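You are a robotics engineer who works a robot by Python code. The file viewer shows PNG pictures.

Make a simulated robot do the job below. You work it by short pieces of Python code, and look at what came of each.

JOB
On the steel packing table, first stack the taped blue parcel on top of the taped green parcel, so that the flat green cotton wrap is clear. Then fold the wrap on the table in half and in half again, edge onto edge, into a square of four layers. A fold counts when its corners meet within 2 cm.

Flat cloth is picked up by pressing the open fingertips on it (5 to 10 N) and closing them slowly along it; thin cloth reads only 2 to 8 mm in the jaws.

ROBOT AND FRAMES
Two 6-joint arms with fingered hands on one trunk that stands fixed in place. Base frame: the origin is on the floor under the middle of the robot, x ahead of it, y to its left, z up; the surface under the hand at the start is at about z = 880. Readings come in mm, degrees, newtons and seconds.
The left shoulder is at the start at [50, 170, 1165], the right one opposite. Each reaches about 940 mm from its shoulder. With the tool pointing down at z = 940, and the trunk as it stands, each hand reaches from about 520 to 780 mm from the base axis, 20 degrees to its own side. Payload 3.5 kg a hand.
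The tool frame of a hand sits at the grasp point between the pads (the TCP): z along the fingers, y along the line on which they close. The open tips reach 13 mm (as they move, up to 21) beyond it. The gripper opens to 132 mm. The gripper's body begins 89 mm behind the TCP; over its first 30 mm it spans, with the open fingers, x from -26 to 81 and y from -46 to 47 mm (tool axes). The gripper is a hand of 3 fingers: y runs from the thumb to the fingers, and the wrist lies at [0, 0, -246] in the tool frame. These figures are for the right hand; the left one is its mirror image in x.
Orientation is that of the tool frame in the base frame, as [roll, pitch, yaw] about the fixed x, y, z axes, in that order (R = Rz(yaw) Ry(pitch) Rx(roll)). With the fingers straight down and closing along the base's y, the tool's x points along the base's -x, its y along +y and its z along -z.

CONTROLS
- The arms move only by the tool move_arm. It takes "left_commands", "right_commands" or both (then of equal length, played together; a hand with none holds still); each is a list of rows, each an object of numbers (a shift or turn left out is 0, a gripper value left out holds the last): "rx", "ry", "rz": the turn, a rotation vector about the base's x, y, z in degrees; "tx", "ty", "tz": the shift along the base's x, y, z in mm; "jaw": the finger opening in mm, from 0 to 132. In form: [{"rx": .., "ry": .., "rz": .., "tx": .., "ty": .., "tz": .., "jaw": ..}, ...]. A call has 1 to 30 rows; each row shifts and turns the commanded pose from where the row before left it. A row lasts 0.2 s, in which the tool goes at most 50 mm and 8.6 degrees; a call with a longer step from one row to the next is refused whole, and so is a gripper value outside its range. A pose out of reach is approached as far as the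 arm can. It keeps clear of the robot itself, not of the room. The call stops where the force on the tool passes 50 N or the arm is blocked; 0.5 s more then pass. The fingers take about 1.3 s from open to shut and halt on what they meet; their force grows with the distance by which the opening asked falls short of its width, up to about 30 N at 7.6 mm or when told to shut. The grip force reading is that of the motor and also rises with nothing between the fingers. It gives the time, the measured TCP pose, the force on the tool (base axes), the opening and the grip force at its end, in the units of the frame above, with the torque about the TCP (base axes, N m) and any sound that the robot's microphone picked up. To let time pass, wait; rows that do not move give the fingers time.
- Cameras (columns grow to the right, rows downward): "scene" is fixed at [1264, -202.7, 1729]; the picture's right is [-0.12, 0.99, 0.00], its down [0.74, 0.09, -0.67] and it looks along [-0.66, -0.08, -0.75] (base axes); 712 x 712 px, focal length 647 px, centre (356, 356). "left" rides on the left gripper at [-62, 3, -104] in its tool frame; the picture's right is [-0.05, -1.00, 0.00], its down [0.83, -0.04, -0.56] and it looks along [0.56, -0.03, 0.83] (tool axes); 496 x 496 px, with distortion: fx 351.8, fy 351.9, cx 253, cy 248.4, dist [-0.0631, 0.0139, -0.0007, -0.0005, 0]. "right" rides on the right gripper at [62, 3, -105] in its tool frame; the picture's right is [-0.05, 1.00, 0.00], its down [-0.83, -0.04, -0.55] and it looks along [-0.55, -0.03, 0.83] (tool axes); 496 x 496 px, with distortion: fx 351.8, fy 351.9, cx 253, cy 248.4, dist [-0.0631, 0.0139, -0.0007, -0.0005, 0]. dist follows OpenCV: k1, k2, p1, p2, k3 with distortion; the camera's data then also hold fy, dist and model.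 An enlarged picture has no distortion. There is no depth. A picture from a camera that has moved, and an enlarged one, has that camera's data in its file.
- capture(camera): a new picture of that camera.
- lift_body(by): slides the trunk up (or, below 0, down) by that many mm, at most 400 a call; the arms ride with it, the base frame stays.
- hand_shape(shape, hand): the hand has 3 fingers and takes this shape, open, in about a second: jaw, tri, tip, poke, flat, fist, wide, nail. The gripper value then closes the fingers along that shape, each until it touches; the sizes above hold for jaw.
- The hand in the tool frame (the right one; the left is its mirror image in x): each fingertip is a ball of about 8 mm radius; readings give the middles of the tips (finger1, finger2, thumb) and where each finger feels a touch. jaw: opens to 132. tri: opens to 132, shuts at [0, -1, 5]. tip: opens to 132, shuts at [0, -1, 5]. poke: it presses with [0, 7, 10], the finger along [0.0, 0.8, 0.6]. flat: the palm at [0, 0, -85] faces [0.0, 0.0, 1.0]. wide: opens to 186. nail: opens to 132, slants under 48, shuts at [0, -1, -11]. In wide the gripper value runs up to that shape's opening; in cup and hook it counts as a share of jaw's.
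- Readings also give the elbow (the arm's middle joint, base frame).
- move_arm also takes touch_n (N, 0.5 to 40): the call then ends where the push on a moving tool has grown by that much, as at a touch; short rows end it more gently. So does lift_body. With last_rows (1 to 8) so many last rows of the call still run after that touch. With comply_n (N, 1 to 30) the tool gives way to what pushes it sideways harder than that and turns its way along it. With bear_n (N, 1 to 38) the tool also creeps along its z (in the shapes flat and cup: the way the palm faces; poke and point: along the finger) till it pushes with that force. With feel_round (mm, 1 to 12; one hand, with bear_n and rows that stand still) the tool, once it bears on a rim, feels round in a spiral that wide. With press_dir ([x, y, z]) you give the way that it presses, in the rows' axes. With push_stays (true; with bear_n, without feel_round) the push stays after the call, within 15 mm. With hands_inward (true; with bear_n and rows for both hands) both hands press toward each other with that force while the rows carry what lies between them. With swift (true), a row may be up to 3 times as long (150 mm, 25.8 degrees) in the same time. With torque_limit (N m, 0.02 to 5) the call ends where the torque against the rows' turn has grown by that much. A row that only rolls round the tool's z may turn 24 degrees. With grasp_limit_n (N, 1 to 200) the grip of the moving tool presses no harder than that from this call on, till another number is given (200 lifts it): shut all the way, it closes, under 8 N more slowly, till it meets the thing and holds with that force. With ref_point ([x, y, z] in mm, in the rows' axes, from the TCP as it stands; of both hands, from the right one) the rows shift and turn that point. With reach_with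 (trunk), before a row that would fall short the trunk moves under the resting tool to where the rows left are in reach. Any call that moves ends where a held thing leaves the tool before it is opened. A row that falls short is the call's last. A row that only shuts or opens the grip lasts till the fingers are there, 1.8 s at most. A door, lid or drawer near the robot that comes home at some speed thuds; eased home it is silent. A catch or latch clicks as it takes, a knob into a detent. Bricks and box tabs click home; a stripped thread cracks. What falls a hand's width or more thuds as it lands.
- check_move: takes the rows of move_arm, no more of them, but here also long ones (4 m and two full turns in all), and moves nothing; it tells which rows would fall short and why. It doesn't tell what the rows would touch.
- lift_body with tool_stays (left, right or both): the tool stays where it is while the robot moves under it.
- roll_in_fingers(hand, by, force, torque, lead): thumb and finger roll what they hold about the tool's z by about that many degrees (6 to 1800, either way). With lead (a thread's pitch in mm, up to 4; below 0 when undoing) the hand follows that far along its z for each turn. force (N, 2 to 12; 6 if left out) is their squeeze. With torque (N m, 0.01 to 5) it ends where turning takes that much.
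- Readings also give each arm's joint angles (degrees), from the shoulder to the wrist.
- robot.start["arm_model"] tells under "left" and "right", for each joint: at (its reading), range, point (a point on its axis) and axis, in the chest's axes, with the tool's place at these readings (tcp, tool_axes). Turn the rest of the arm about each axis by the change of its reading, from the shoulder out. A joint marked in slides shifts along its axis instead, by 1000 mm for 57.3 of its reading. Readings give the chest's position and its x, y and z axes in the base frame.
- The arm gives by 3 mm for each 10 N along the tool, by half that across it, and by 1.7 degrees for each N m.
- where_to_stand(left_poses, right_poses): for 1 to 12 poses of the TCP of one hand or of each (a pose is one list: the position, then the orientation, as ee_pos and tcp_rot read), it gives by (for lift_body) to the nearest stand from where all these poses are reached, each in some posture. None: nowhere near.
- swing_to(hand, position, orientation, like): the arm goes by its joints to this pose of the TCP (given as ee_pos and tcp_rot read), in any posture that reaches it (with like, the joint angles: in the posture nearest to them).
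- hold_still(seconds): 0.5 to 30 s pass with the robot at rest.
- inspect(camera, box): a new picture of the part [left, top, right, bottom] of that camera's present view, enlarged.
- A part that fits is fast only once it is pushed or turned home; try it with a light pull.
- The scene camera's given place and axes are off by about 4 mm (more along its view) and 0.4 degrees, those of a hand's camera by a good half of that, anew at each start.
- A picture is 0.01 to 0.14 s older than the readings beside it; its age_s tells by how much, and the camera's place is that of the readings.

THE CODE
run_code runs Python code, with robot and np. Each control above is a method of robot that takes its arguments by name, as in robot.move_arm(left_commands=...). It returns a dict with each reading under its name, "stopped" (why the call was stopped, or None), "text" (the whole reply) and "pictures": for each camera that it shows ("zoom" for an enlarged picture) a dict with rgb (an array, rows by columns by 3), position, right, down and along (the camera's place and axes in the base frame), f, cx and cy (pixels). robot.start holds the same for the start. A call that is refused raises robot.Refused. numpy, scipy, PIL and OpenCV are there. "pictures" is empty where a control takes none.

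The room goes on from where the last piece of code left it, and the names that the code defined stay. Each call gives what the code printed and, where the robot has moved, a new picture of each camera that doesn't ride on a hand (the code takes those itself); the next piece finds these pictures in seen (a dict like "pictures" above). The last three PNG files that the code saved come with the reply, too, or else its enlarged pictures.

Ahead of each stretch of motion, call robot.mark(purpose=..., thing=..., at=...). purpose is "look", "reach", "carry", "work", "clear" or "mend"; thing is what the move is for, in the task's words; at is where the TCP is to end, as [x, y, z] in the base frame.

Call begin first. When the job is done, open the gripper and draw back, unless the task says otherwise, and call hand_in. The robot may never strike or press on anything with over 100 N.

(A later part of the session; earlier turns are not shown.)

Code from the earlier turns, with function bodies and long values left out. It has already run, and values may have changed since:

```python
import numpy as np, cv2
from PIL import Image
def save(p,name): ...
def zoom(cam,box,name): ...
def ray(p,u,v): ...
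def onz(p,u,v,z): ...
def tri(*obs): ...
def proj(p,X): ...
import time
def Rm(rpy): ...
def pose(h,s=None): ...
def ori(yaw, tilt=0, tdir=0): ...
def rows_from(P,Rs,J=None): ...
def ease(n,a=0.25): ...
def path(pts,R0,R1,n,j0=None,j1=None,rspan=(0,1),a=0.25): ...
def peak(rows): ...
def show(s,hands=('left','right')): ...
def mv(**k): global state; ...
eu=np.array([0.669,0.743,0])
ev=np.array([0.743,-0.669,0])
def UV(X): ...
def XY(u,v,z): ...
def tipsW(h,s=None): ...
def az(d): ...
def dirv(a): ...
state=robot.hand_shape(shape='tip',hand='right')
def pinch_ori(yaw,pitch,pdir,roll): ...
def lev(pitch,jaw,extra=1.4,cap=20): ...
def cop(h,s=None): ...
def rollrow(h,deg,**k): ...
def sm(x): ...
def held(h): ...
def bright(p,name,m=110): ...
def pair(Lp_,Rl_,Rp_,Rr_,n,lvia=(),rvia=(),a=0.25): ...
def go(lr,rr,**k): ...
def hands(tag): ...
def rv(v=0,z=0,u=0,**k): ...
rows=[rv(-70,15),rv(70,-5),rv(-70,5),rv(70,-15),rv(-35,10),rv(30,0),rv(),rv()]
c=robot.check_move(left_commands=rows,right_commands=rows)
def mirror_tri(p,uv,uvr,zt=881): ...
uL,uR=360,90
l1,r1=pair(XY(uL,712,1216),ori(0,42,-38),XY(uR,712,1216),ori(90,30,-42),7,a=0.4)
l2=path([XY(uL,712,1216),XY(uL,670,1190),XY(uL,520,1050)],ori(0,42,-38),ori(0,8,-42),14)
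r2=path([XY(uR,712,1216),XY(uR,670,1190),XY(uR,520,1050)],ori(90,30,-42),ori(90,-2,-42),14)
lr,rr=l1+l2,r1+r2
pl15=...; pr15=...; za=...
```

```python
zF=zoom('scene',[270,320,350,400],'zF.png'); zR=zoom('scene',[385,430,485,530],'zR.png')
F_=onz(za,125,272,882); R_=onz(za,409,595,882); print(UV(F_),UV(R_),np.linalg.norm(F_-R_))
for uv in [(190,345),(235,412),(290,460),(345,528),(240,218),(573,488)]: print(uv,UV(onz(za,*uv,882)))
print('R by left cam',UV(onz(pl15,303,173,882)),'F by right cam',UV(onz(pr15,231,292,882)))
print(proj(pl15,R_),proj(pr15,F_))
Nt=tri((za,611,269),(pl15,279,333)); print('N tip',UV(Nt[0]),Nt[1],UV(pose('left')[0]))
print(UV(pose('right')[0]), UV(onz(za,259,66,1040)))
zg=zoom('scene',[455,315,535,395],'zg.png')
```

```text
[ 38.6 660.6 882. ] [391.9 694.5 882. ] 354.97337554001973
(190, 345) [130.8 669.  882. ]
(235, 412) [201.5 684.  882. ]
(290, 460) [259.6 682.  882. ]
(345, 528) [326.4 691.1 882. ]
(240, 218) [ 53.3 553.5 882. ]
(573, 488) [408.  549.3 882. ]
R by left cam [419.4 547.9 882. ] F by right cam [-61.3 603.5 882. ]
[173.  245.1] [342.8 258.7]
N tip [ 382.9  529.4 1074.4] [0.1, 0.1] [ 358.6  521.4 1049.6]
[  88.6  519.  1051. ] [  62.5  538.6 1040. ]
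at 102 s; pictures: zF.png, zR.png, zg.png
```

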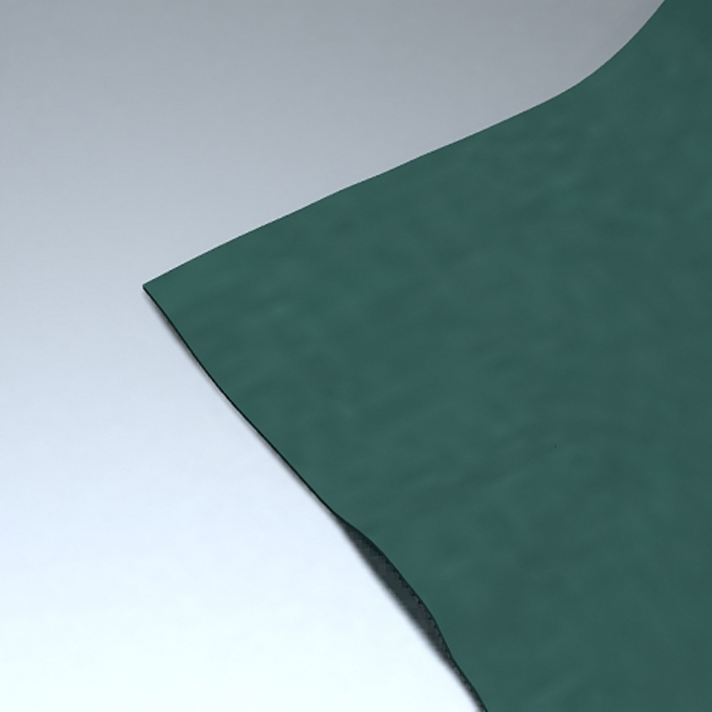

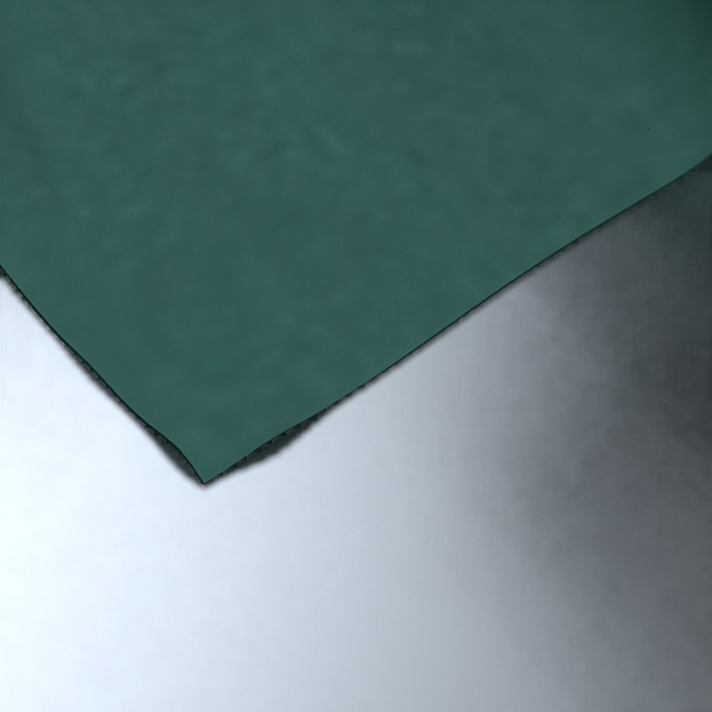

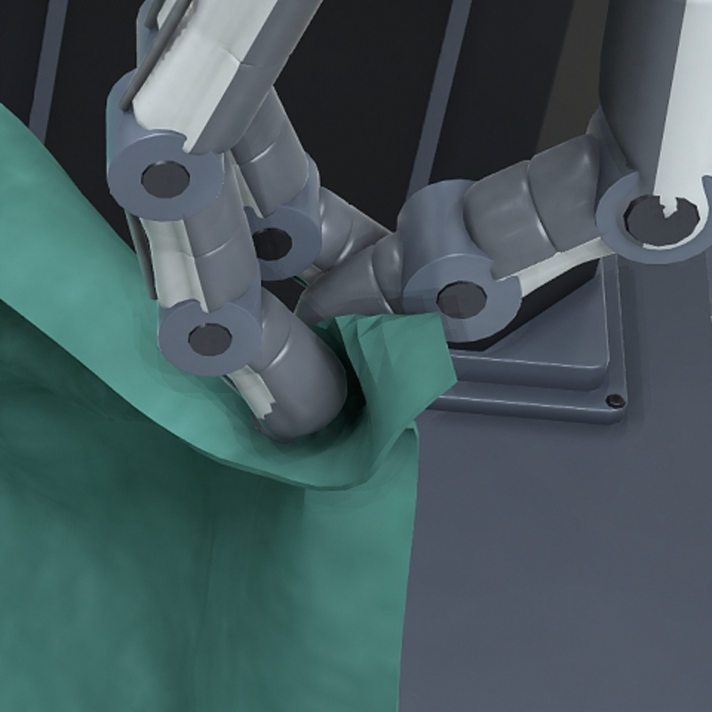

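```python
off=np.array([0,-3.5,0])   # scene camera's offset against the hand cameras
F_b,R_b=F_+off,R_+off
e1=(R_b-F_b)/np.linalg.norm(R_b-F_b); nin=np.array([-e1[1],e1[0],0]); print(az(e1),az(nin))
mid=(F_b+R_b)/2; D=276
def at(side,back,h): 
    X=mid+e1*side*D/2+nin*back; X[2]=882+h; return X
arc=[(183,138),(130,112),(80,68),(45,36),(36,27)]
robot.mark(purpose='work',thing='green cotton wrap: first fold, edge onto edge',at=at(-1,32,16).round().tolist())
pl0,Rl0=pose('left'); p0,R0=pose('right')
yl=az(e1)-45; yr=az(e1)+45
RlA,RrA=ori(yl,2,-30),ori(yr,-12,-30); RlB,RrB=ori(yl,17,-18),ori(yr,3,-80)
l1=path([pl0,at(1,*arc[0])],Rl0,RlA,4,a=0.4); r1=path([p0,at(-1,*arc[0])],R0,RrA,4,a=0.4)
l2=path([at(1,*a) for a in arc],RlA,RlB,15); r2=path([at(-1,*a) for a in arc],RrA,RrB,15)
lr,rr=l1+l2,r1+r2; print(peak(lr),peak(rr))
if go(lr,rr):
    show(state); pl16,pr16=hands('h16')
    za=zoom('scene',[230,260,530,560],'za.png')
```

```text
42.51800182138257 132.51800182138257
(np.float64(15.3), np.float64(2.2)) (np.float64(15.9), np.float64(3.6))
t 106.0 stopped None
left [724.0, -176.1, 909.0] [175.1, -16.4, -1.6] F [-0.9, -0.3, -0.1] M [0.04, 0.01, 0.0] open 0.0 grip 25.1 tips [[-11.6, -3.7, -0.2], [11.8, 8.2, 4.9], [0.0, 0.6, -0.2]] q [-28.1, 88.4, 0.0, 15.2, -3.1, -71.5, -63.8]
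right [520.7, -364.7, 907.4] [179.7, 2.9, 87.8] F [-0.1, -0.1, 0.0] M [0.02, -0.01, -0.04] open 0.3 grip 11.8 tips [[11.0, 7.1, 4.0], [-11.4, 7.0, 4.7], [0.5, -5.4, 2.1]] q [21.1, 88.9, 0.0, 4.8, -2.7, -87.6, -18.9]
    left joints allow a turn about the tool's z of: [100.0, -230.0]
    right joints allow a turn about the tool's z of: [190.0, -150.0]
    chest position: [1.3, -0.3, 1163.9]
at 106 s; pictures: scene, h16.png, za.png
```

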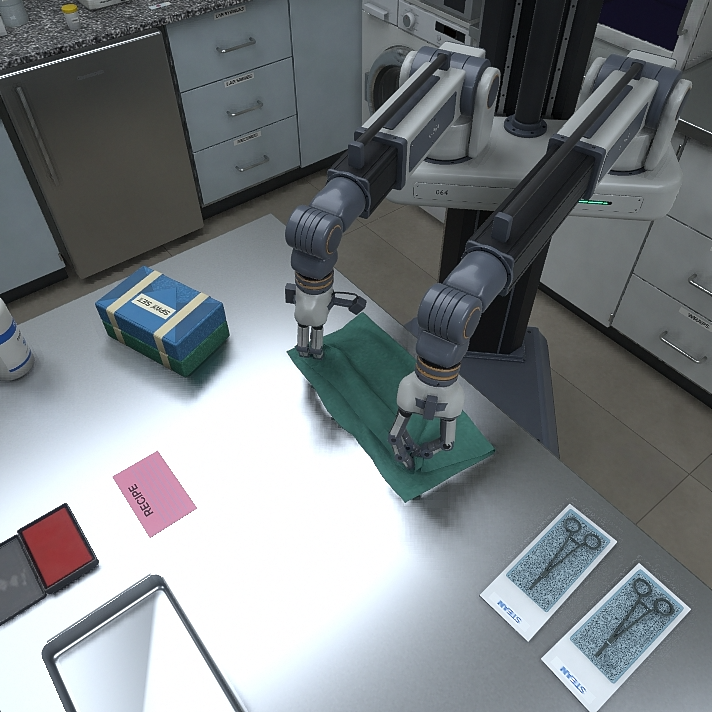

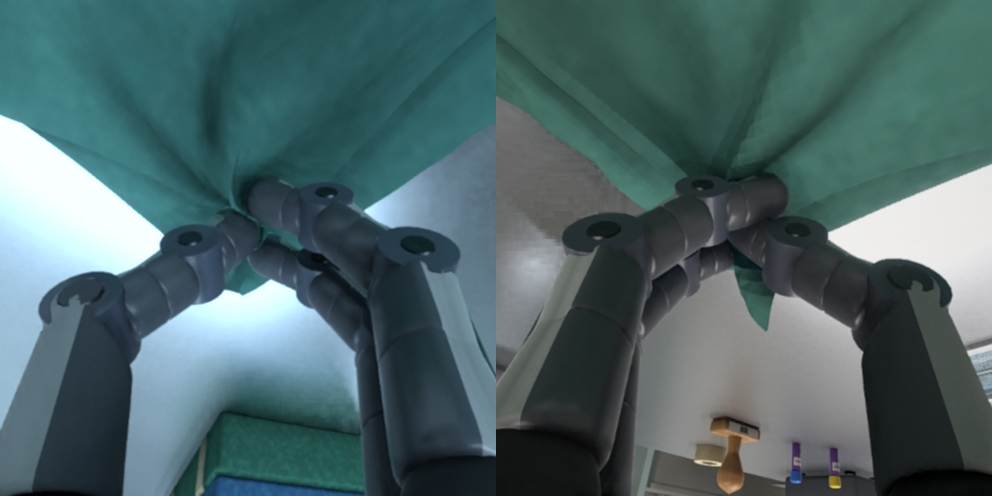

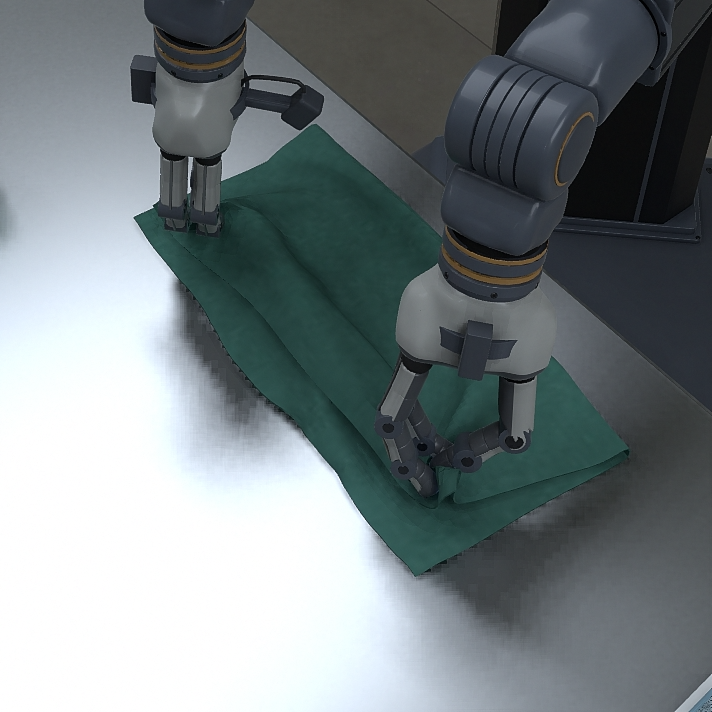

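```python
zF=zoom('scene',[275,300,375,400],'zF.png'); zR=zoom('scene',[385,410,505,530],'zR.png')
F2=onz(za,134,217,882); R2=onz(za,416,576,882); cF=onz(za,316,124,887); cR=onz(za,629,453,887)
print(UV(F2),UV(R2),UV(cF),UV(cR),np.linalg.norm(F2-cF),np.linalg.norm(R2-cR),np.linalg.norm(cF-cR))
print(UV(pose('left')[0]),UV(pose('right')[0]), UV(onz(pr16,243,294,882)))
```

```text
[ 37.5 659.1 882. ] [389.9 710.  882. ] [ 57.2 495.  887. ] [419.3 545.9 887. ] 165.37375035093137 166.81270697221453 365.75749011286905
[353.5 655.7 909. ] [ 77.4 630.9 907.4] [ 31.3 661.8 882. ]
at 106 s; pictures: zF.png, zR.png
```

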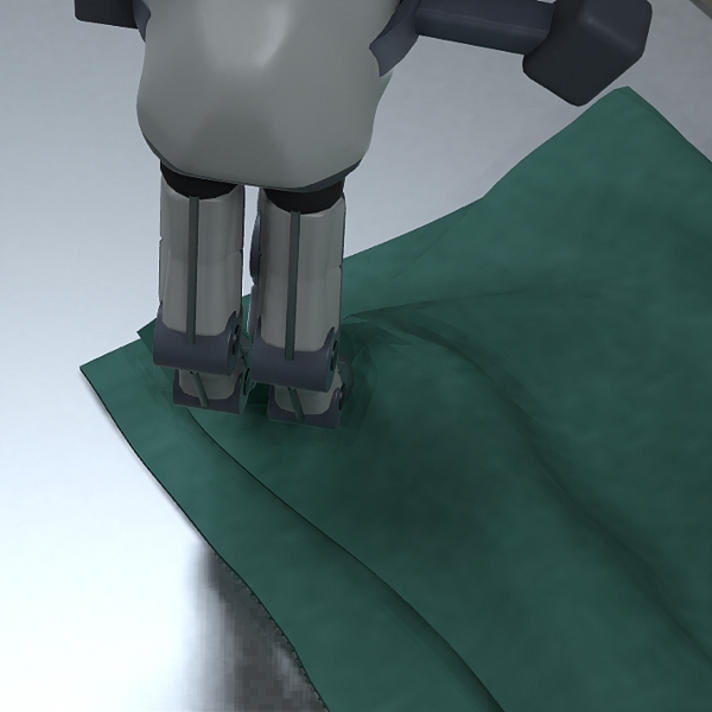

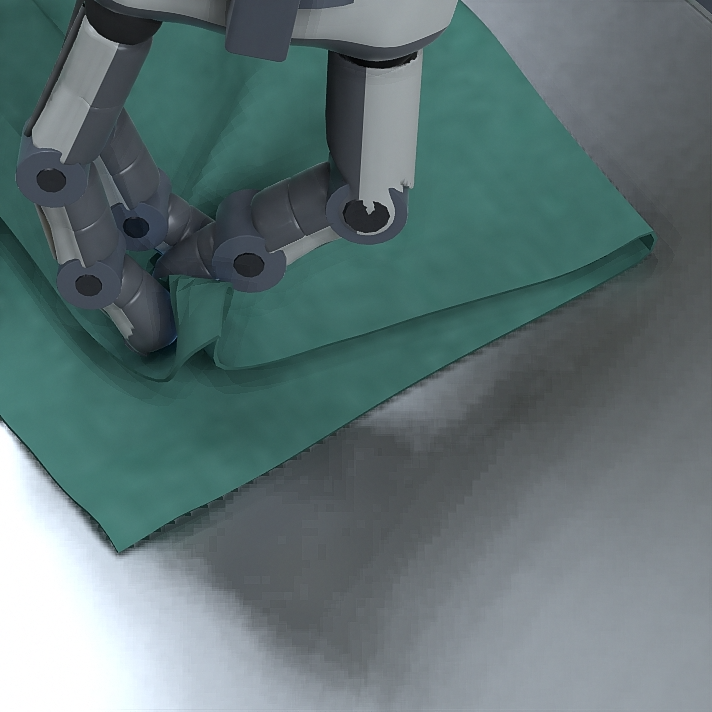

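```python
e1=(R2-F2)/np.linalg.norm(R2-F2); e1[2]=0; nin=np.array([-e1[1],e1[0],0]); print(az(e1))
pl0,Rl0=pose('left'); p0,R0=pose('right'); Z=np.array([0,0,1.])
dl=[nin*20+Z*25,nin*52+Z*45]; 
l1=path([pl0,pl0+dl[0],pl0+dl[1]],Rl0,ori(az(e1)-45,12,-25),5,a=0.4); r1=path([p0,p0+dl[0],p0+dl[1]],R0,ori(az(e1)+45,0,0),5,a=0.4)
l2=path([pl0+dl[1],pl0+nin*30+Z*25,pl0+nin*16+Z*4],ori(az(e1)-45,12,-25),ori(az(e1)-45,14,-20),6,a=0.4); r2=path([p0+dl[1],p0+nin*30+Z*25,p0+nin*16+Z*5],ori(az(e1)+45,0,0),ori(az(e1)+45,3,-80),6,a=0.4)
if go(l1+l2,r1+r2):
    show(state); pl17,pr17=hands('h17')
    za=zoom('scene',[230,260,530,560],'za.png')
    zR=zoom('scene',[385,410,505,530],'zR.png')
```

```text
39.779066224554946
t 108.6 stopped None
left [714.7, -164.1, 912.2] [176.7, -13.3, -5.0] F [0.2, 0.0, -0.3] M [-0.02, -0.01, 0.01] open 0.0 grip 24.6 tips [[-11.6, -3.7, -0.2], [11.8, 8.2, 4.9], [0.0, 0.6, -0.2]] q [-27.4, 89.0, 0.0, 15.2, -2.1, -75.3, -67.7]
right [510.0, -352.9, 913.1] [179.0, 2.9, 84.7] F [0.1, -0.7, -0.4] M [0.01, -0.01, -0.01] open 0.3 grip 11.2 tips [[11.0, 7.1, 4.0], [-11.4, 7.0, 4.7], [0.5, -5.4, 2.1]] q [20.3, 89.5, 0.0, 3.8, -2.6, -87.7, -14.9]
    left joints allow a turn about the tool's z of: [100.0, -240.0]
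    right joints allow a turn about the tool's z of: [180.0, -150.0]
    chest position: [1.3, -0.3, 1164.0]
at 109 s; pictures: scene, h17.png, za.png, zR.png
```

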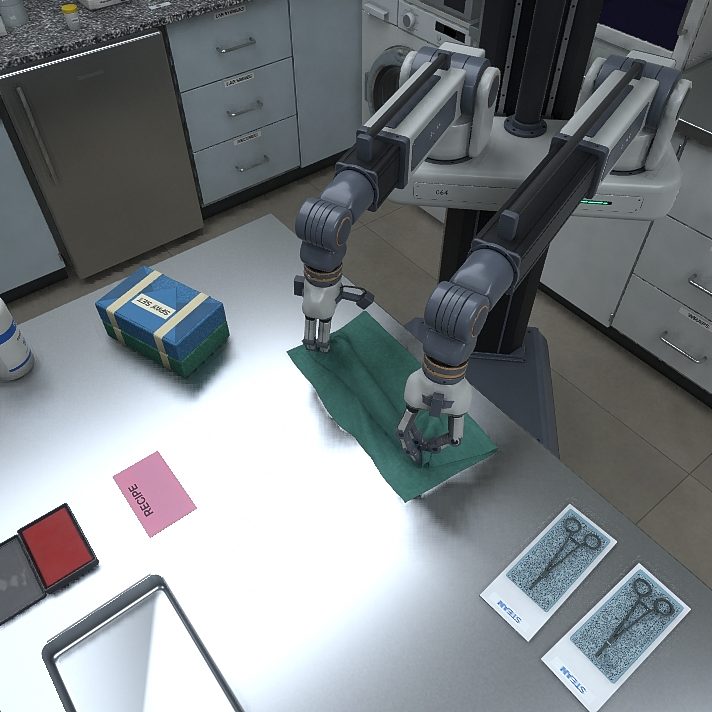

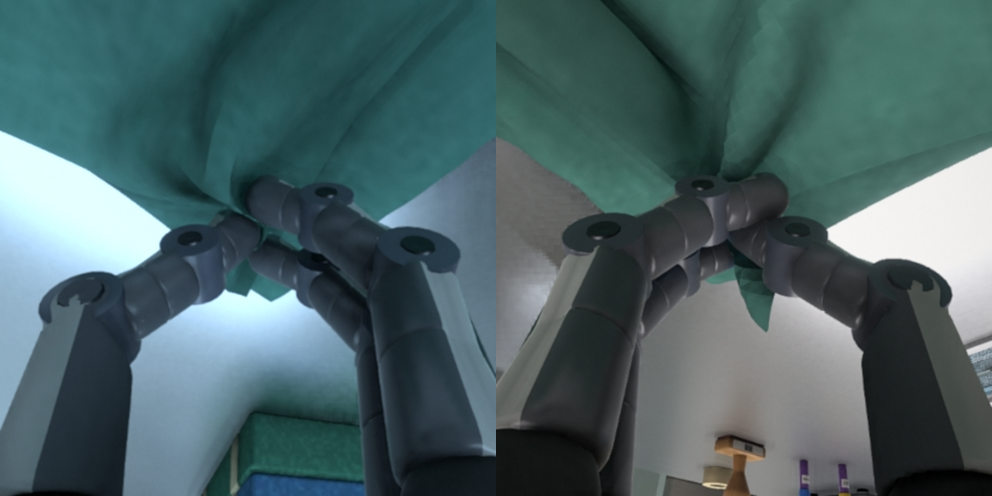

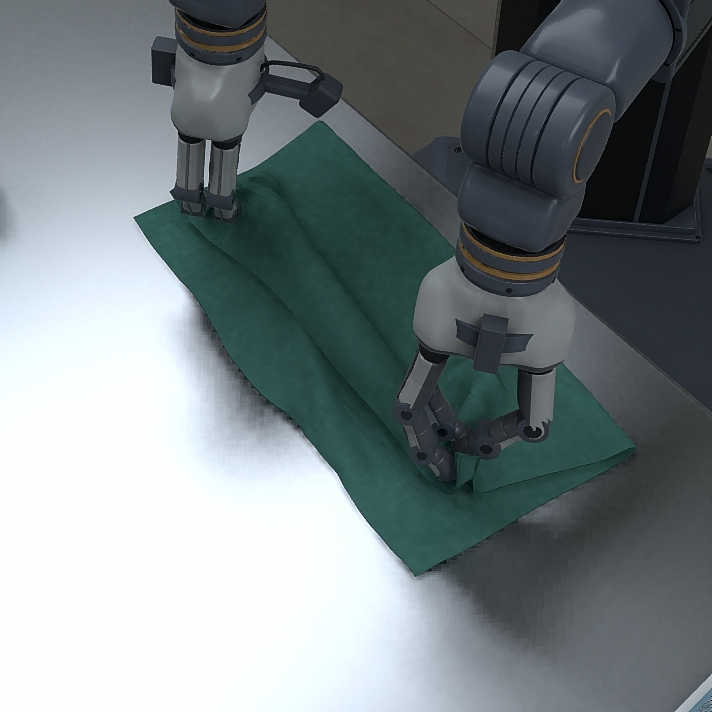

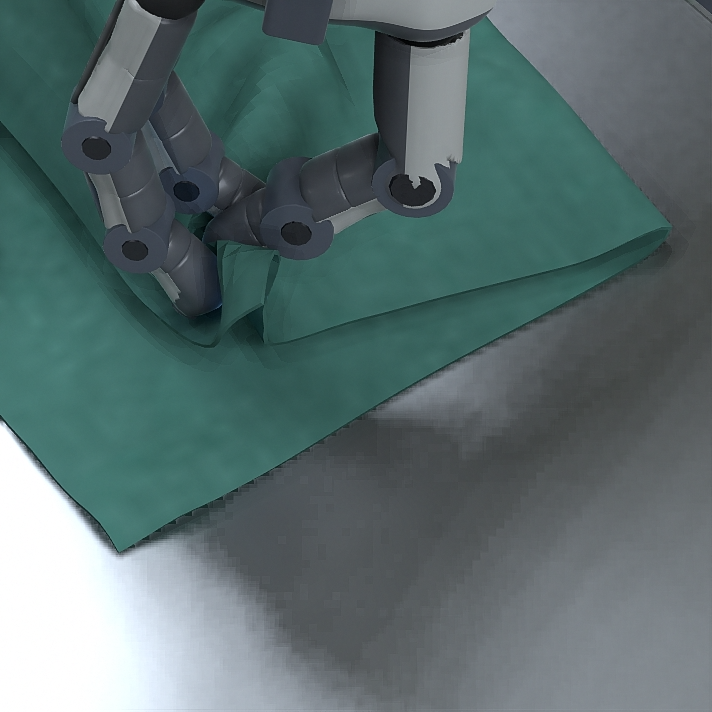

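```python
cF=onz(za,321,120,887); cR=onz(zR,671,229,887); R2=onz(zR,118,551,882)
print(UV(cF),UV(cR),np.linalg.norm(F2-cF),np.linalg.norm(R2-cR))
for uv in [(370,166),(410,213),(450,258),(563,362),(600,405)]:
    X=onz(za,*uv,888); print(uv,(X-F2)@e1,(X-F2)@nin)
for uv in [(190,295),(245,377),(300,428),(340,480),(380,535)]:
    X=onz(za,*uv,882); print('edge',uv,(X-F2)@e1,(X-F2)@nin)
```

```text
[ 56.4 489.1 887. ] [419.6 539.1 887. ] 171.17785333716688 174.19129320728717
(370, 166) 57.407630899981676 173.8418297356316
(410, 213) 113.3705801352753 170.89151730273423
(450, 258) 164.80326540105742 169.244035854359
(563, 362) 281.7636742813389 177.4666592980636
(600, 405) 322.8299189199963 175.18404853991902
edge (190, 295) 87.50195786527203 -3.14092553273521
edge (245, 377) 170.16442431643003 -8.366007515110852
edge (300, 428) 225.5450390622255 0.14213655348908105
edge (340, 480) 273.38606407296754 -0.31888441602237094
edge (380, 535) 320.5207397289173 -1.993025432251244
at 109 s; pictures: none, as the robot has not moved
```

```python
robot.mark(purpose='clear',thing='green cotton wrap after the first fold',at=[510,-353,965])
rows=[dict(jaw=8,tz=-2),dict(jaw=20,tz=-2),dict(jaw=34),dict(jaw=46),dict(jaw=50,tz=4),dict(tz=12),dict(tz=20),dict(tz=16),dict(tz=6)]
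mv(left_commands=rows,right_commands=rows); show(state)
time.sleep(1.0)
pl18,pr18=hands('h18')
za=zoom('scene',[230,260,530,560],'za.png')
```

```text
t 111.6 stopped None
left [714.8, -163.6, 966.8] [176.7, -13.4, -5.0] F [0.5, 0.1, 0.6] M [0.02, 0.01, 0.03] open 49.4 grip 0.0 tips [[-12.2, 33.8, 5.5], [11.3, 32.9, 5.1], [-0.5, -33.9, 4.1]] q [-27.3, 93.6, 0.0, 15.2, -2.0, -79.9, -68.0]
right [512.0, -353.3, 967.4] [179.0, 2.9, 84.7] F [0.3, 0.1, 0.6] M [0.0, -0.01, -0.02] open 49.6 grip 0.1 tips [[11.8, 32.7, 5.8], [-12.7, 33.1, 5.5], [-0.1, -34.6, 3.9]] q [20.3, 95.8, 0.0, 4.0, -2.6, -93.9, -15.2]
    left joints allow a turn about the tool's z of: [100.0, -240.0]
    right joints allow a turn about the tool's z of: [180.0, -150.0]
    chest position: [1.3, -0.3, 1163.9]
at 112 s; pictures: scene, h18.png, za.png
```

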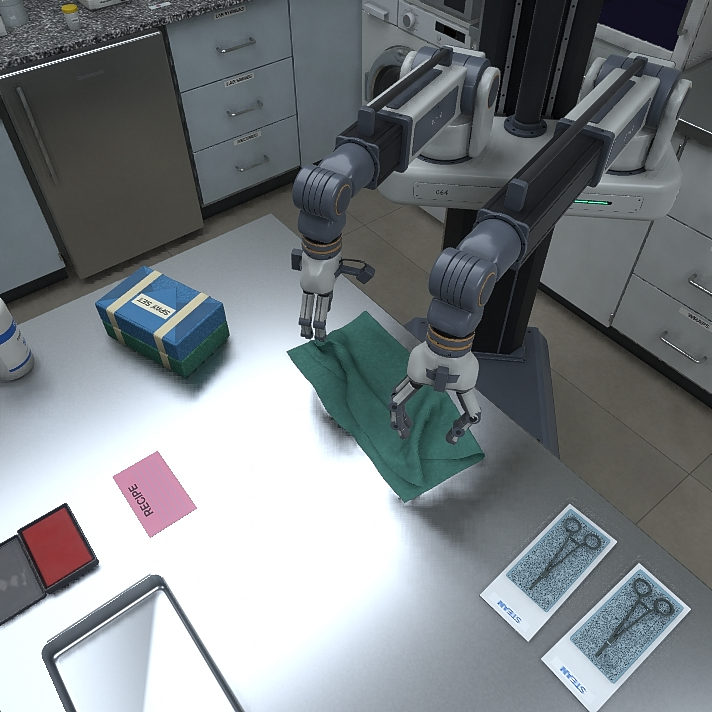

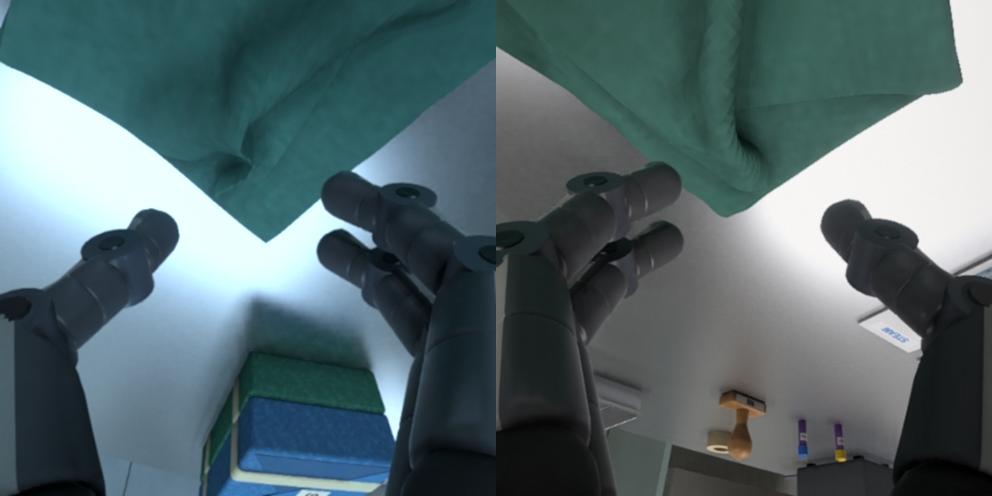

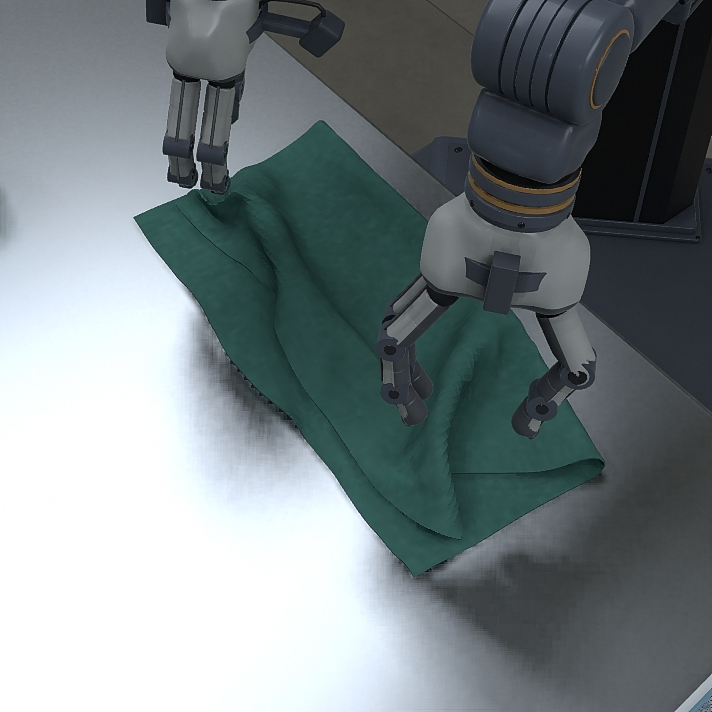

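```python
zF=zoom('scene',[275,300,395,420],'zF.png'); zR=zoom('scene',[375,395,495,515],'zR.png')
bright(zF,'zF.png',140); bright(zR,'zR.png',140)
zl=robot.inspect(camera='left',box=[120,0,380,260])['pictures']['zoom']; zr=robot.inspect(camera='right',box=[120,0,380,260])['pictures']['zoom']
Image.fromarray(np.hstack([zr['rgb'],zl['rgb']])).save('hz.png')
def EN(X): return np.array([(X-F2)@e1,(X-F2)@nin])
for k,uv,z_ in [('F',(134,217),882),('R',(416,576),882),('L',(178,205),885),('N',(462,539),885),('cF',(321,120),887),('cR',(604,463),887)]: print(k,EN(onz(za,*uv,z_)))
```

```text
F [0. 0.]
R [356.1   0. ]
L [ 9.9 32.3]
N [352.2  38.1]
cF [ -5.6 171. ]
cR [358.7 148. ]
at 112 s; pictures: zF.png, zR.png, hz.png
```

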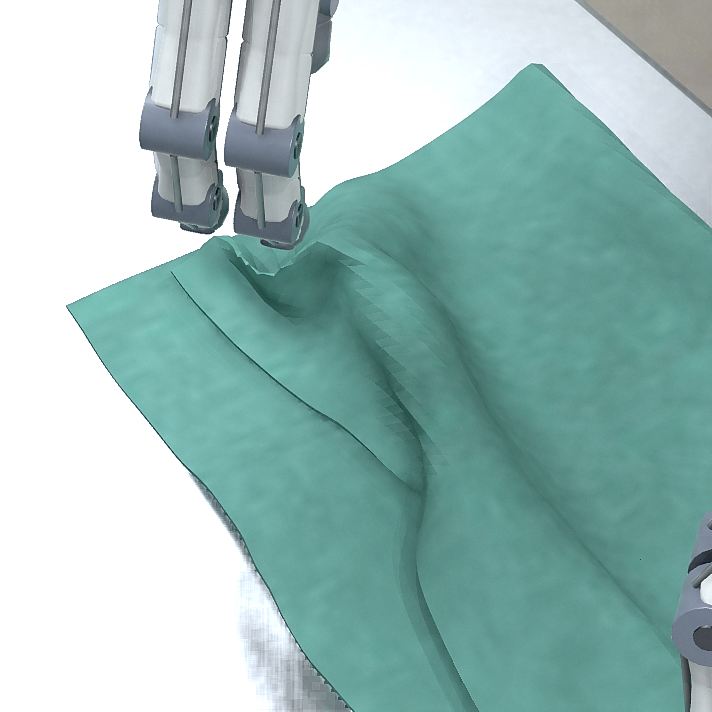

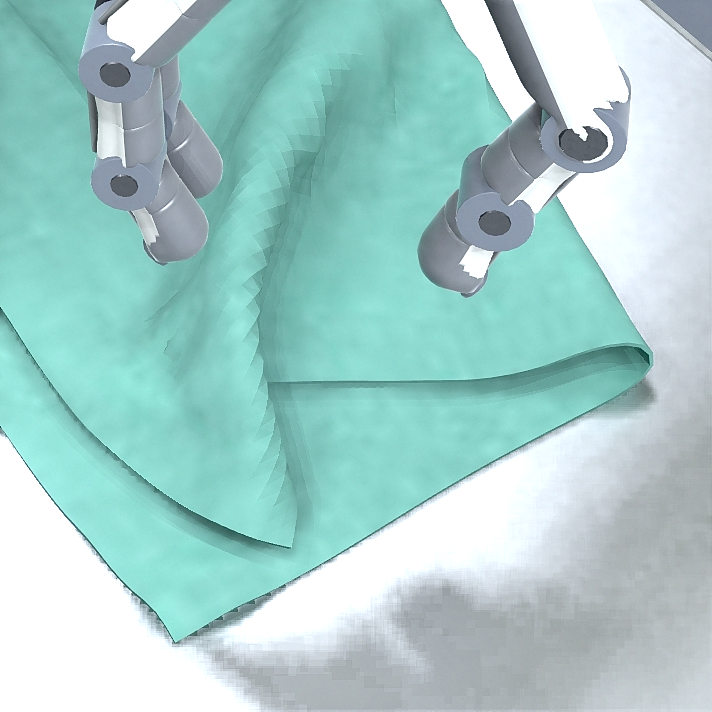

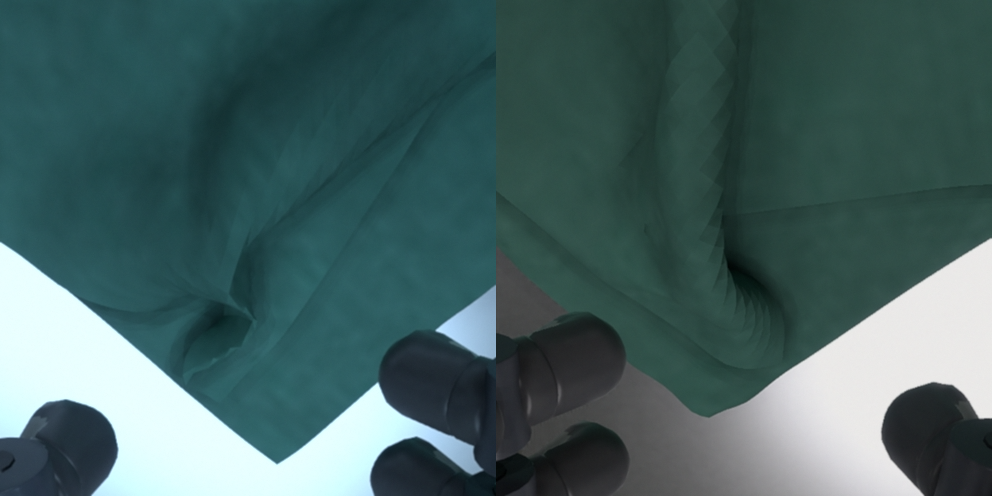

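```python
def enh(p,lo=1,hi=99):
    g=p['rgb'].astype(float); m=(g[...,1]>g[...,0]*1.25)
    v=g[...,1]; a,b=np.percentile(v[m],[lo,hi]); out=np.clip((v-a)/(b-a),0,1)
    return np.dstack([(out*255).astype(np.uint8)]*3)
zl=robot.inspect(camera='left',box=[180,90,320,230])['pictures']['zoom']; zr=robot.inspect(camera='right',box=[170,110,310,250])['pictures']['zoom']
Image.fromarray(np.hstack([enh(zr),enh(zl)])).save('hz.png')
sL=zoom('scene',[285,320,345,380],'sL.png'); Image.fromarray(enh(sL)).save('sL.png')
sN=zoom('scene',[390,440,455,505],'sN.png'); Image.fromarray(enh(sN)).save('sN.png')
```

```text
at 112 s; pictures: hz.png, sL.png, sN.png
```

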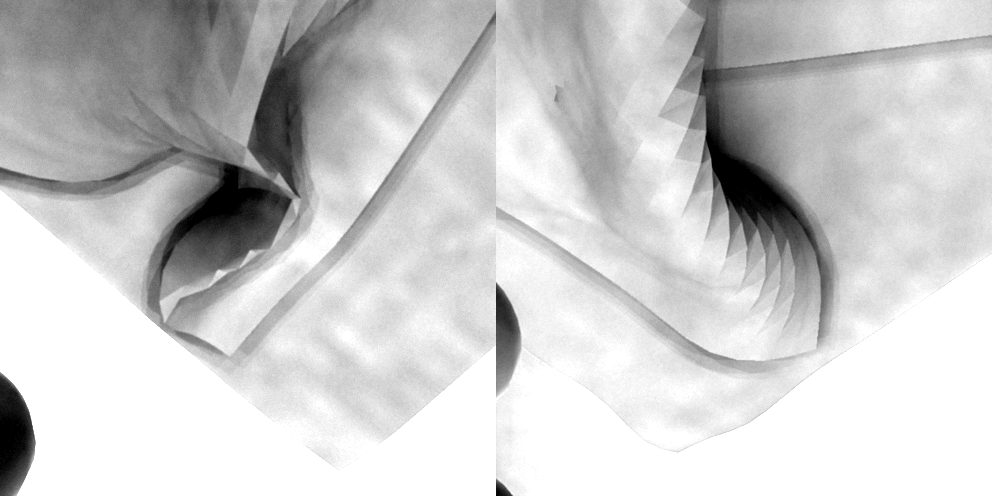

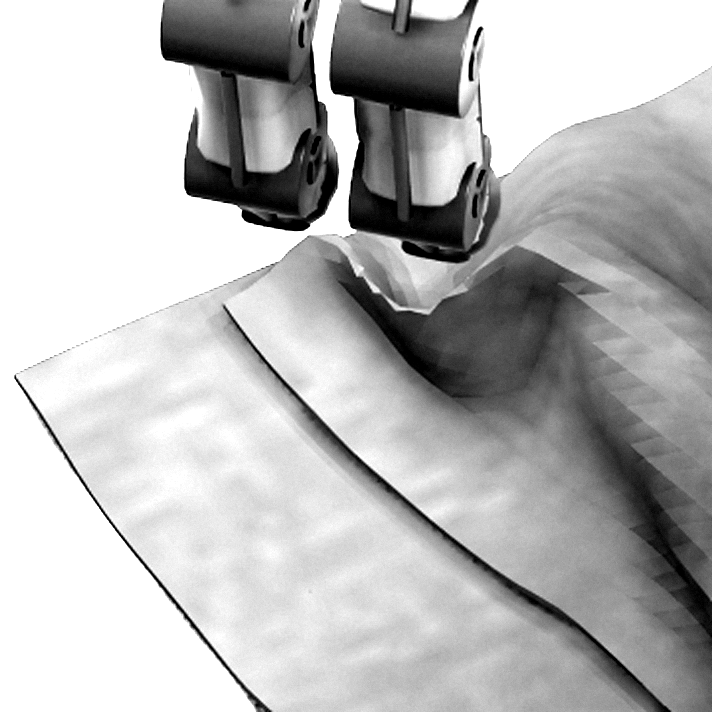

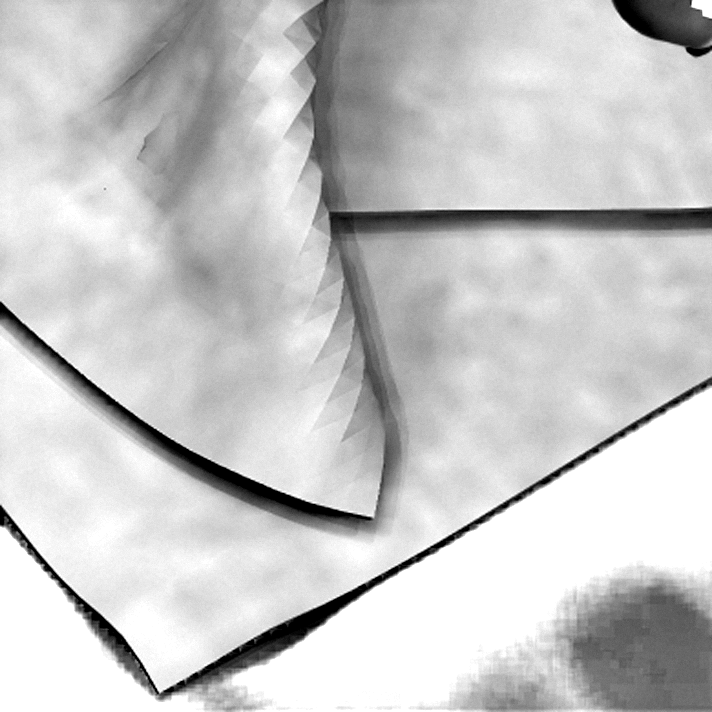

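```python
def shifted(p,d): q=dict(p); q['position']=np.array(p['position'])+d; return q
dF=onz(zr,340,470,882)-onz(sL,15,376,882); dR=onz(zl,182,452,882)-onz(sN,159,692,882); print(dF,dR)
sL2=shifted(sL,dF); sN2=shifted(sN,dR)
Fh=onz(zr,340,470,882); Rh=onz(zl,182,452,882); print(Fh,Rh,np.linalg.norm(Fh-Rh))
def EH(X): return np.array([(X-Fh)@e1,(X-Fh)@nin,X[2]])
for k,a,b in [('Ltip',(224,305),(231,357)),('ridge end',(310,236),(165,322)),('ridge far',(427,314),(297,198)),('peak2',(520,246),(247,148)),('side',(500,178),(175,148))]:
    X,e=tri((sL2,*a),(zr,*b)); print(k,X,EH(X),e)
for k,a,b in [('Ntip',(375,519),(322,350)),('spot',(140,152),(60,95)),('acne1',(284,35),(140,25)),('acne',(342,441),(285,300))]:
    X,e=tri((sN2,*a),(zl,*b)); print(k,X,EH(X),e)
# top edge near N: match by nearest rays
E1=[(330,509),(280,492),(220,467),(160,431),(90,379),(20,318)]
E2=np.array([(322,350),(300,356),(270,360),(240,358),(210,350),(180,335),(140,307),(100,277),(50,240),(0,207)],float)
E2=np.array([np.interp(np.linspace(0,9,200),np.arange(10),E2[:,i]) for i in (0,1)]).T
for a in E1:
    best=min(((tri((sN2,*a),(zl,*b))) for b in E2),key=lambda r:r[1][0]); print(a,EH(best[0]),best[1])
```

```text
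[-5.2 -7.1  0. ] [-3.6 -2.5  0. ]
[ 510.4 -420.6  882. ] [ 785.9 -188.9  882. ] 359.9620357660502
Ltip [ 495.  -391.7  884.7] [  6.7  32.1 884.7] [0.2, 0.2]
ridge end [ 486.4 -379.5  892.1] [  7.8  46.9 892.1] [0.0, 0.0]
ridge far [ 510.9 -357.2  903.7] [ 40.9  48.4 903.7] [0.5, 0.5]
peak2 [ 506.1 -344.2  915. ] [ 45.6  61.5 915. ] [0.1, 0.1]
side [ 496.3 -345.6  916.6] [ 37.1  66.7 916.6] [3.4, 3.4]
Ntip [ 758.8 -161.8  886.1] [356.5  40.  886.1] [0.1, 0.1]
spot [ 709.3 -197.3  894.1] [295.7  44.4 894.1] [0.0, 0.0]
acne1 [ 695.1 -180.7  905.9] [295.4  66.2 905.9] [2.0, 2.0]
acne [ 747.9 -167.3  887.2] [344.6  42.7 887.2] [0.5, 0.5]
(330, 509) [352.8  35.1 887.9] [0.0, 0.0]
(280, 492) [347.6  30.4 889.3] [0.0, 0.0]
(220, 467) [339.9  26.  889. ] [0.0, 0.0]
(160, 431) [330.3  23.2 887.5] [0.1, 0.1]
(90, 379) [317.6  20.7 885.6] [0.0, 0.0]
(20, 318) [304.2  18.5 885.1] [0.1, 0.1]
at 112 s; pictures: none, as the robot has not moved
```

```python
def W(E,B_,z): X=Fh+e1*E+nin*B_; X=X.copy(); X[2]=z; return X
aE=az(e1)
# pin: left, shut jaw, leaning toward -E so that its wrist is clear of the right arm
Rpin=ori(aE,28,aE+180)
ftip=[np.array(t,float) for t in ([12,8,5],[-12,8,5],[0,-9,4])]
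low=min(ftip,key=lambda t:Rpin.apply(t)[2]); print(low)
pinT=W(43,148,903)-Rpin.apply(low)
Rdr=pinch_ori(aE,0,0,8); th=np.array([0,-24,7.]); drT=W(19,38,906)-Rdr.apply(th)
print(pinT,drT)
pl0,Rl0=pose('left'); p0,R0=pose('right')
lr=path([pl0,pinT+[25,15,45],pinT],Rl0,Rpin,12,j0=132,j1=0,rspan=(0,0.85)); rr=path([p0,drT+[0,0,35],drT],R0,Rdr,12,j0=132,j1=30,rspan=(0,0.7)); print(peak(lr),peak(rr))
print(robot.check_move(left_commands=lr+[dict(tz=-12)],right_commands=rr+[dict(tz=-12)])['text'])
```

```text
[12.  8.  5.]
[ 437.3 -278.5  913. ] [ 515.3 -396.8  916.3]
(np.float64(40.1), np.float64(7.1)) (np.float64(10.9), np.float64(6.5))
every row is in reach
left fingertips at the last pose, as now bent (base frame): [[448.0, -312.0, 902.0], [464.0, -298.0, 891.0], [414.0, -253.0, 897.0]]
right fingertips at the last pose, as now bent (base frame): [[545.0, -413.0, 904.0], [527.0, -429.0, 903.0], [494.0, -370.0, 895.0]]
at 112 s; pictures: scene
```

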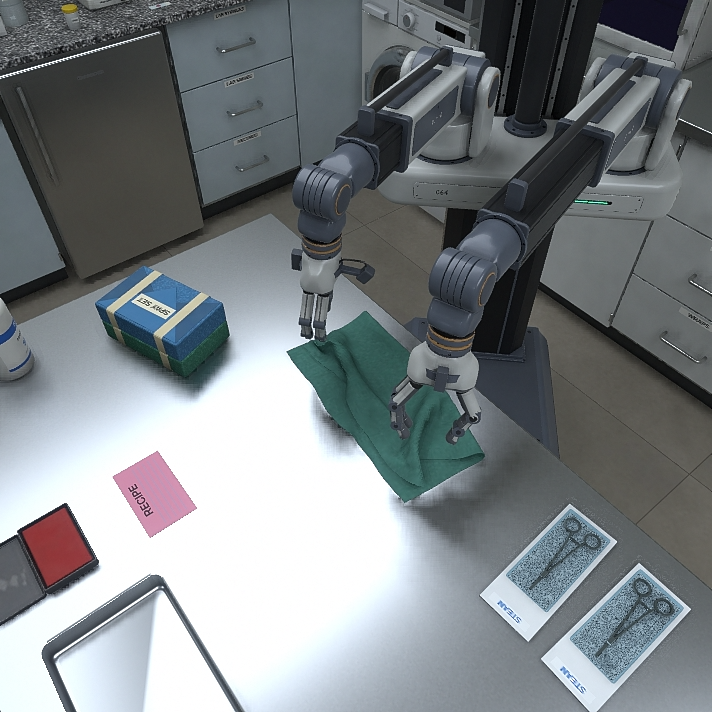

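```python
robot.mark(purpose='mend',thing='green cotton wrap: pin it and smooth the first top corner onto the lower one',at=drT.round().tolist())
state=robot.hand_shape(shape='jaw',hand='left'); state=robot.hand_shape(shape='jaw',hand='right')
pl0,Rl0=pose('left'); p0,R0=pose('right')
lr=path([pl0,pinT+[30,20,50],pinT+[0,0,4]],Rl0,Rpin,12,j0=132,j1=2,rspan=(0,0.85)); rr=path([p0,drT+[0,0,35],drT+[0,0,6]],R0,Rdr,12,j0=132,j1=30,rspan=(0,0.7))
if go(lr,rr):
    mv(left_commands=[dict(tz=-3)]*8,touch_n=3)
    mv(left_commands=[dict()]*4,bear_n=6,press_dir=[0,0,-1],push_stays=True); show(state)
    print([EH(t) for t in tipsW('left')],[EH(t) for t in tipsW('right')])
    pl19,pr19=hands('h19')
    sL=zoom('scene',[270,290,390,410],'sL.png'); bright(sL,'sL.png',140)
```

```text
t 120.2 stopped None
left [436.6, -278.7, 899.0] [179.8, 27.6, 39.6] F [-0.2, -1.1, 5.6] M [0.03, -0.04, -0.04] open 0.0 grip 24.5 tips [[-11.7, -1.1, 4.4], [12.0, -1.5, 2.4], [0.3, -3.5, 0.8]] q [-38.3, 85.5, 0.0, 10.6, 27.0, -91.4, -12.8]
right [514.1, -393.8, 922.3] [171.8, -0.1, 39.6] F [0.4, -0.1, 0.6] M [-0.03, -0.03, 0.01] open 30.0 grip 0.0 tips [[12.0, 23.2, 5.0], [-12.5, 23.4, 5.1], [-0.5, -24.1, 4.4]] q [24.2, 90.4, 0.0, 3.6, -3.5, -83.0, 26.5]
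    left_mean force: [-0.14, -0.42, 4.46]
    left_still pressing with: 6
    right_mean force: [-0.17, 0.2, 0.07]
    left joints allow a turn about the tool's z of: [160.0, -180.0]
    chest position: [1.1, -1.2, 1165.2]
[array([ 21.7, 157.4, 900.5]), array([ 43.6, 157.8, 891.3]), array([ 34. , 159.8, 898.1])] [array([ 31.9,  -5.5, 920.7]), array([  7.4,  -5.6, 920.6]), array([ 19.6,  41.5, 914.5])]
at 120 s; pictures: scene, h19.png, sL.png
```

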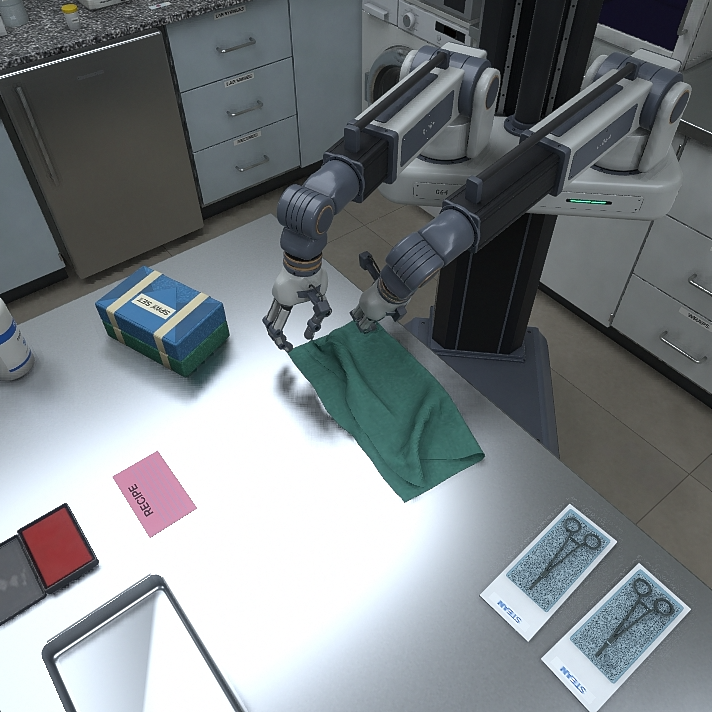

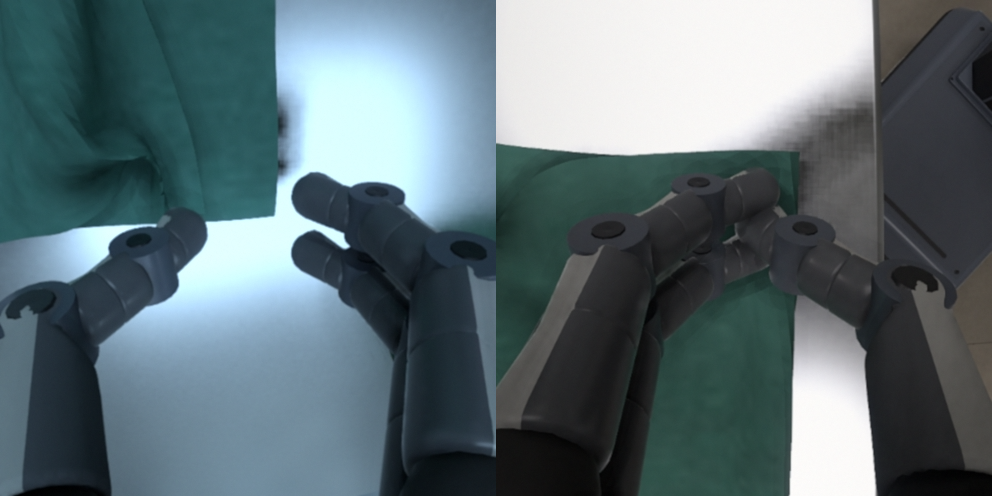

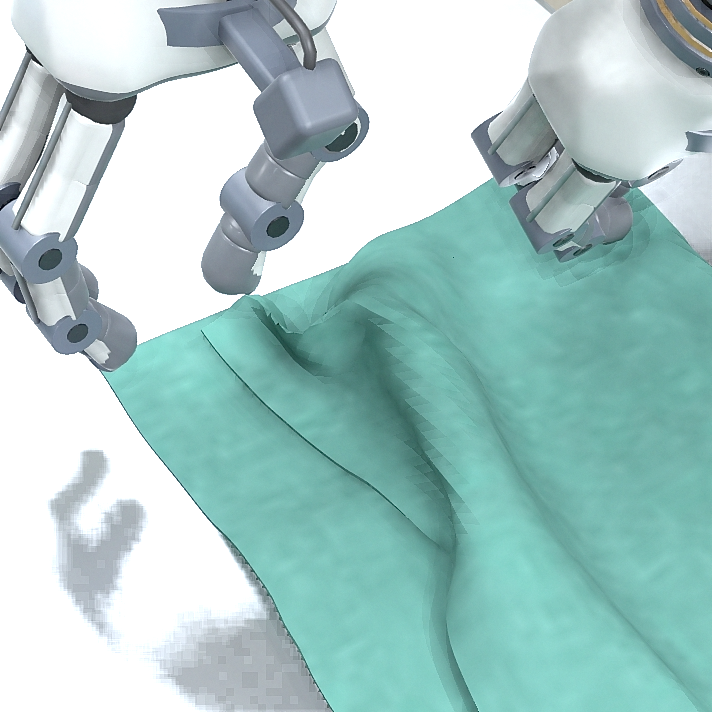

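```python
def er(E=0,B_=0,z=0,**k):
    d=e1*E+nin*B_; return dict(tx=float(d[0]),ty=float(d[1]),tz=float(z),**k)
mv(right_commands=[er(z=-5,B_=-1),er(z=-5)]+[dict(tz=-2)]*9,touch_n=1.5); show(state); print([EH(t) for t in tipsW('right')])
pr20=robot.capture(camera='right')['pictures']['right']
mv(right_commands=[er()]+[er(-0.7,-4)]*4,bear_n=1.5,press_dir=[0,0,-1],push_stays=True); show(state); print([EH(t) for t in tipsW('right')])
pr21=robot.capture(camera='right')['pictures']['right']
Image.fromarray(np.hstack([pr20['rgb'],pr21['rgb']])).save('h21.png')
sL=zoom('scene',[270,290,390,410],'sL.png'); bright(sL,'sL.png',140)
```

```text
t 122.8 stopped stopped in row 11 (right hand): the force on the tool changed by as much as was asked; the commanded pose now lies on the row's line, as far along as the tool got
left [436.6, -278.7, 898.9] [179.8, 27.5, 39.6] F [0.4, -1.0, 5.4] M [0.02, -0.04, 0.0] open 0.0 grip 24.5 tips [[-11.7, -1.1, 4.4], [12.0, -1.5, 2.4], [0.3, -3.5, 0.8]] q [-38.3, 85.5, 0.0, 10.6, 27.0, -91.4, -12.8]
right [513.4, -395.3, 899.5] [171.9, -0.1, 39.6] F [-0.1, -0.7, 1.1] M [0.04, 0.0, -0.02] open 29.7 grip 0.0 tips [[12.0, 23.2, 5.0], [-12.5, 23.4, 5.1], [-0.5, -24.1, 4.4]] q [24.2, 87.6, 0.0, 3.7, -3.5, -80.3, 26.6]
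    left_still pressing with: 6
    right joints allow a turn about the tool's z of: [140.0, -190.0]
    chest position: [1.0, -1.2, 1165.2]
    stopped in row 11 (right hand): the force on the tool changed by as much as was asked; the commanded pose now lies on the row's line, as far along as the tool got
[array([ 30.4,  -6.2, 897.8]), array([  5.9,  -6.3, 897.7]), array([ 18.1,  40.8, 891.7])]
t 124.2 stopped None
left [436.6, -278.7, 898.9] [179.8, 27.5, 39.6] F [0.6, -0.5, 5.5] M [0.03, -0.01, -0.06] open 0.0 grip 25.1 tips [[-11.7, -1.1, 4.4], [12.0, -1.5, 2.4], [0.3, -3.5, 0.8]] q [-38.3, 85.5, 0.0, 10.6, 27.0, -91.4, -12.8]
right [522.2, -409.1, 899.5] [171.9, -0.2, 39.5] F [-0.6, 0.2, 1.1] M [0.03, 0.03, -0.04] open 31.4 grip 0.1 tips [[12.0, 23.2, 5.0], [-12.5, 23.4, 5.1], [0.0, -24.6, 4.3]] q [25.3, 87.7, 0.0, 4.5, -3.3, -80.4, 25.5]
    left_still pressing with: 6
    right_still pressing with: 1.5
    right joints allow a turn about the tool's z of: [140.0, -190.0]
    chest position: [1.1, -1.3, 1165.1]
[array([ 28.3, -22.4, 897.9]), array([  3.8, -22.5, 897.7]), array([ 16.6,  25.1, 891.8])]
at 124 s; pictures: scene, h21.png, sL.png
```

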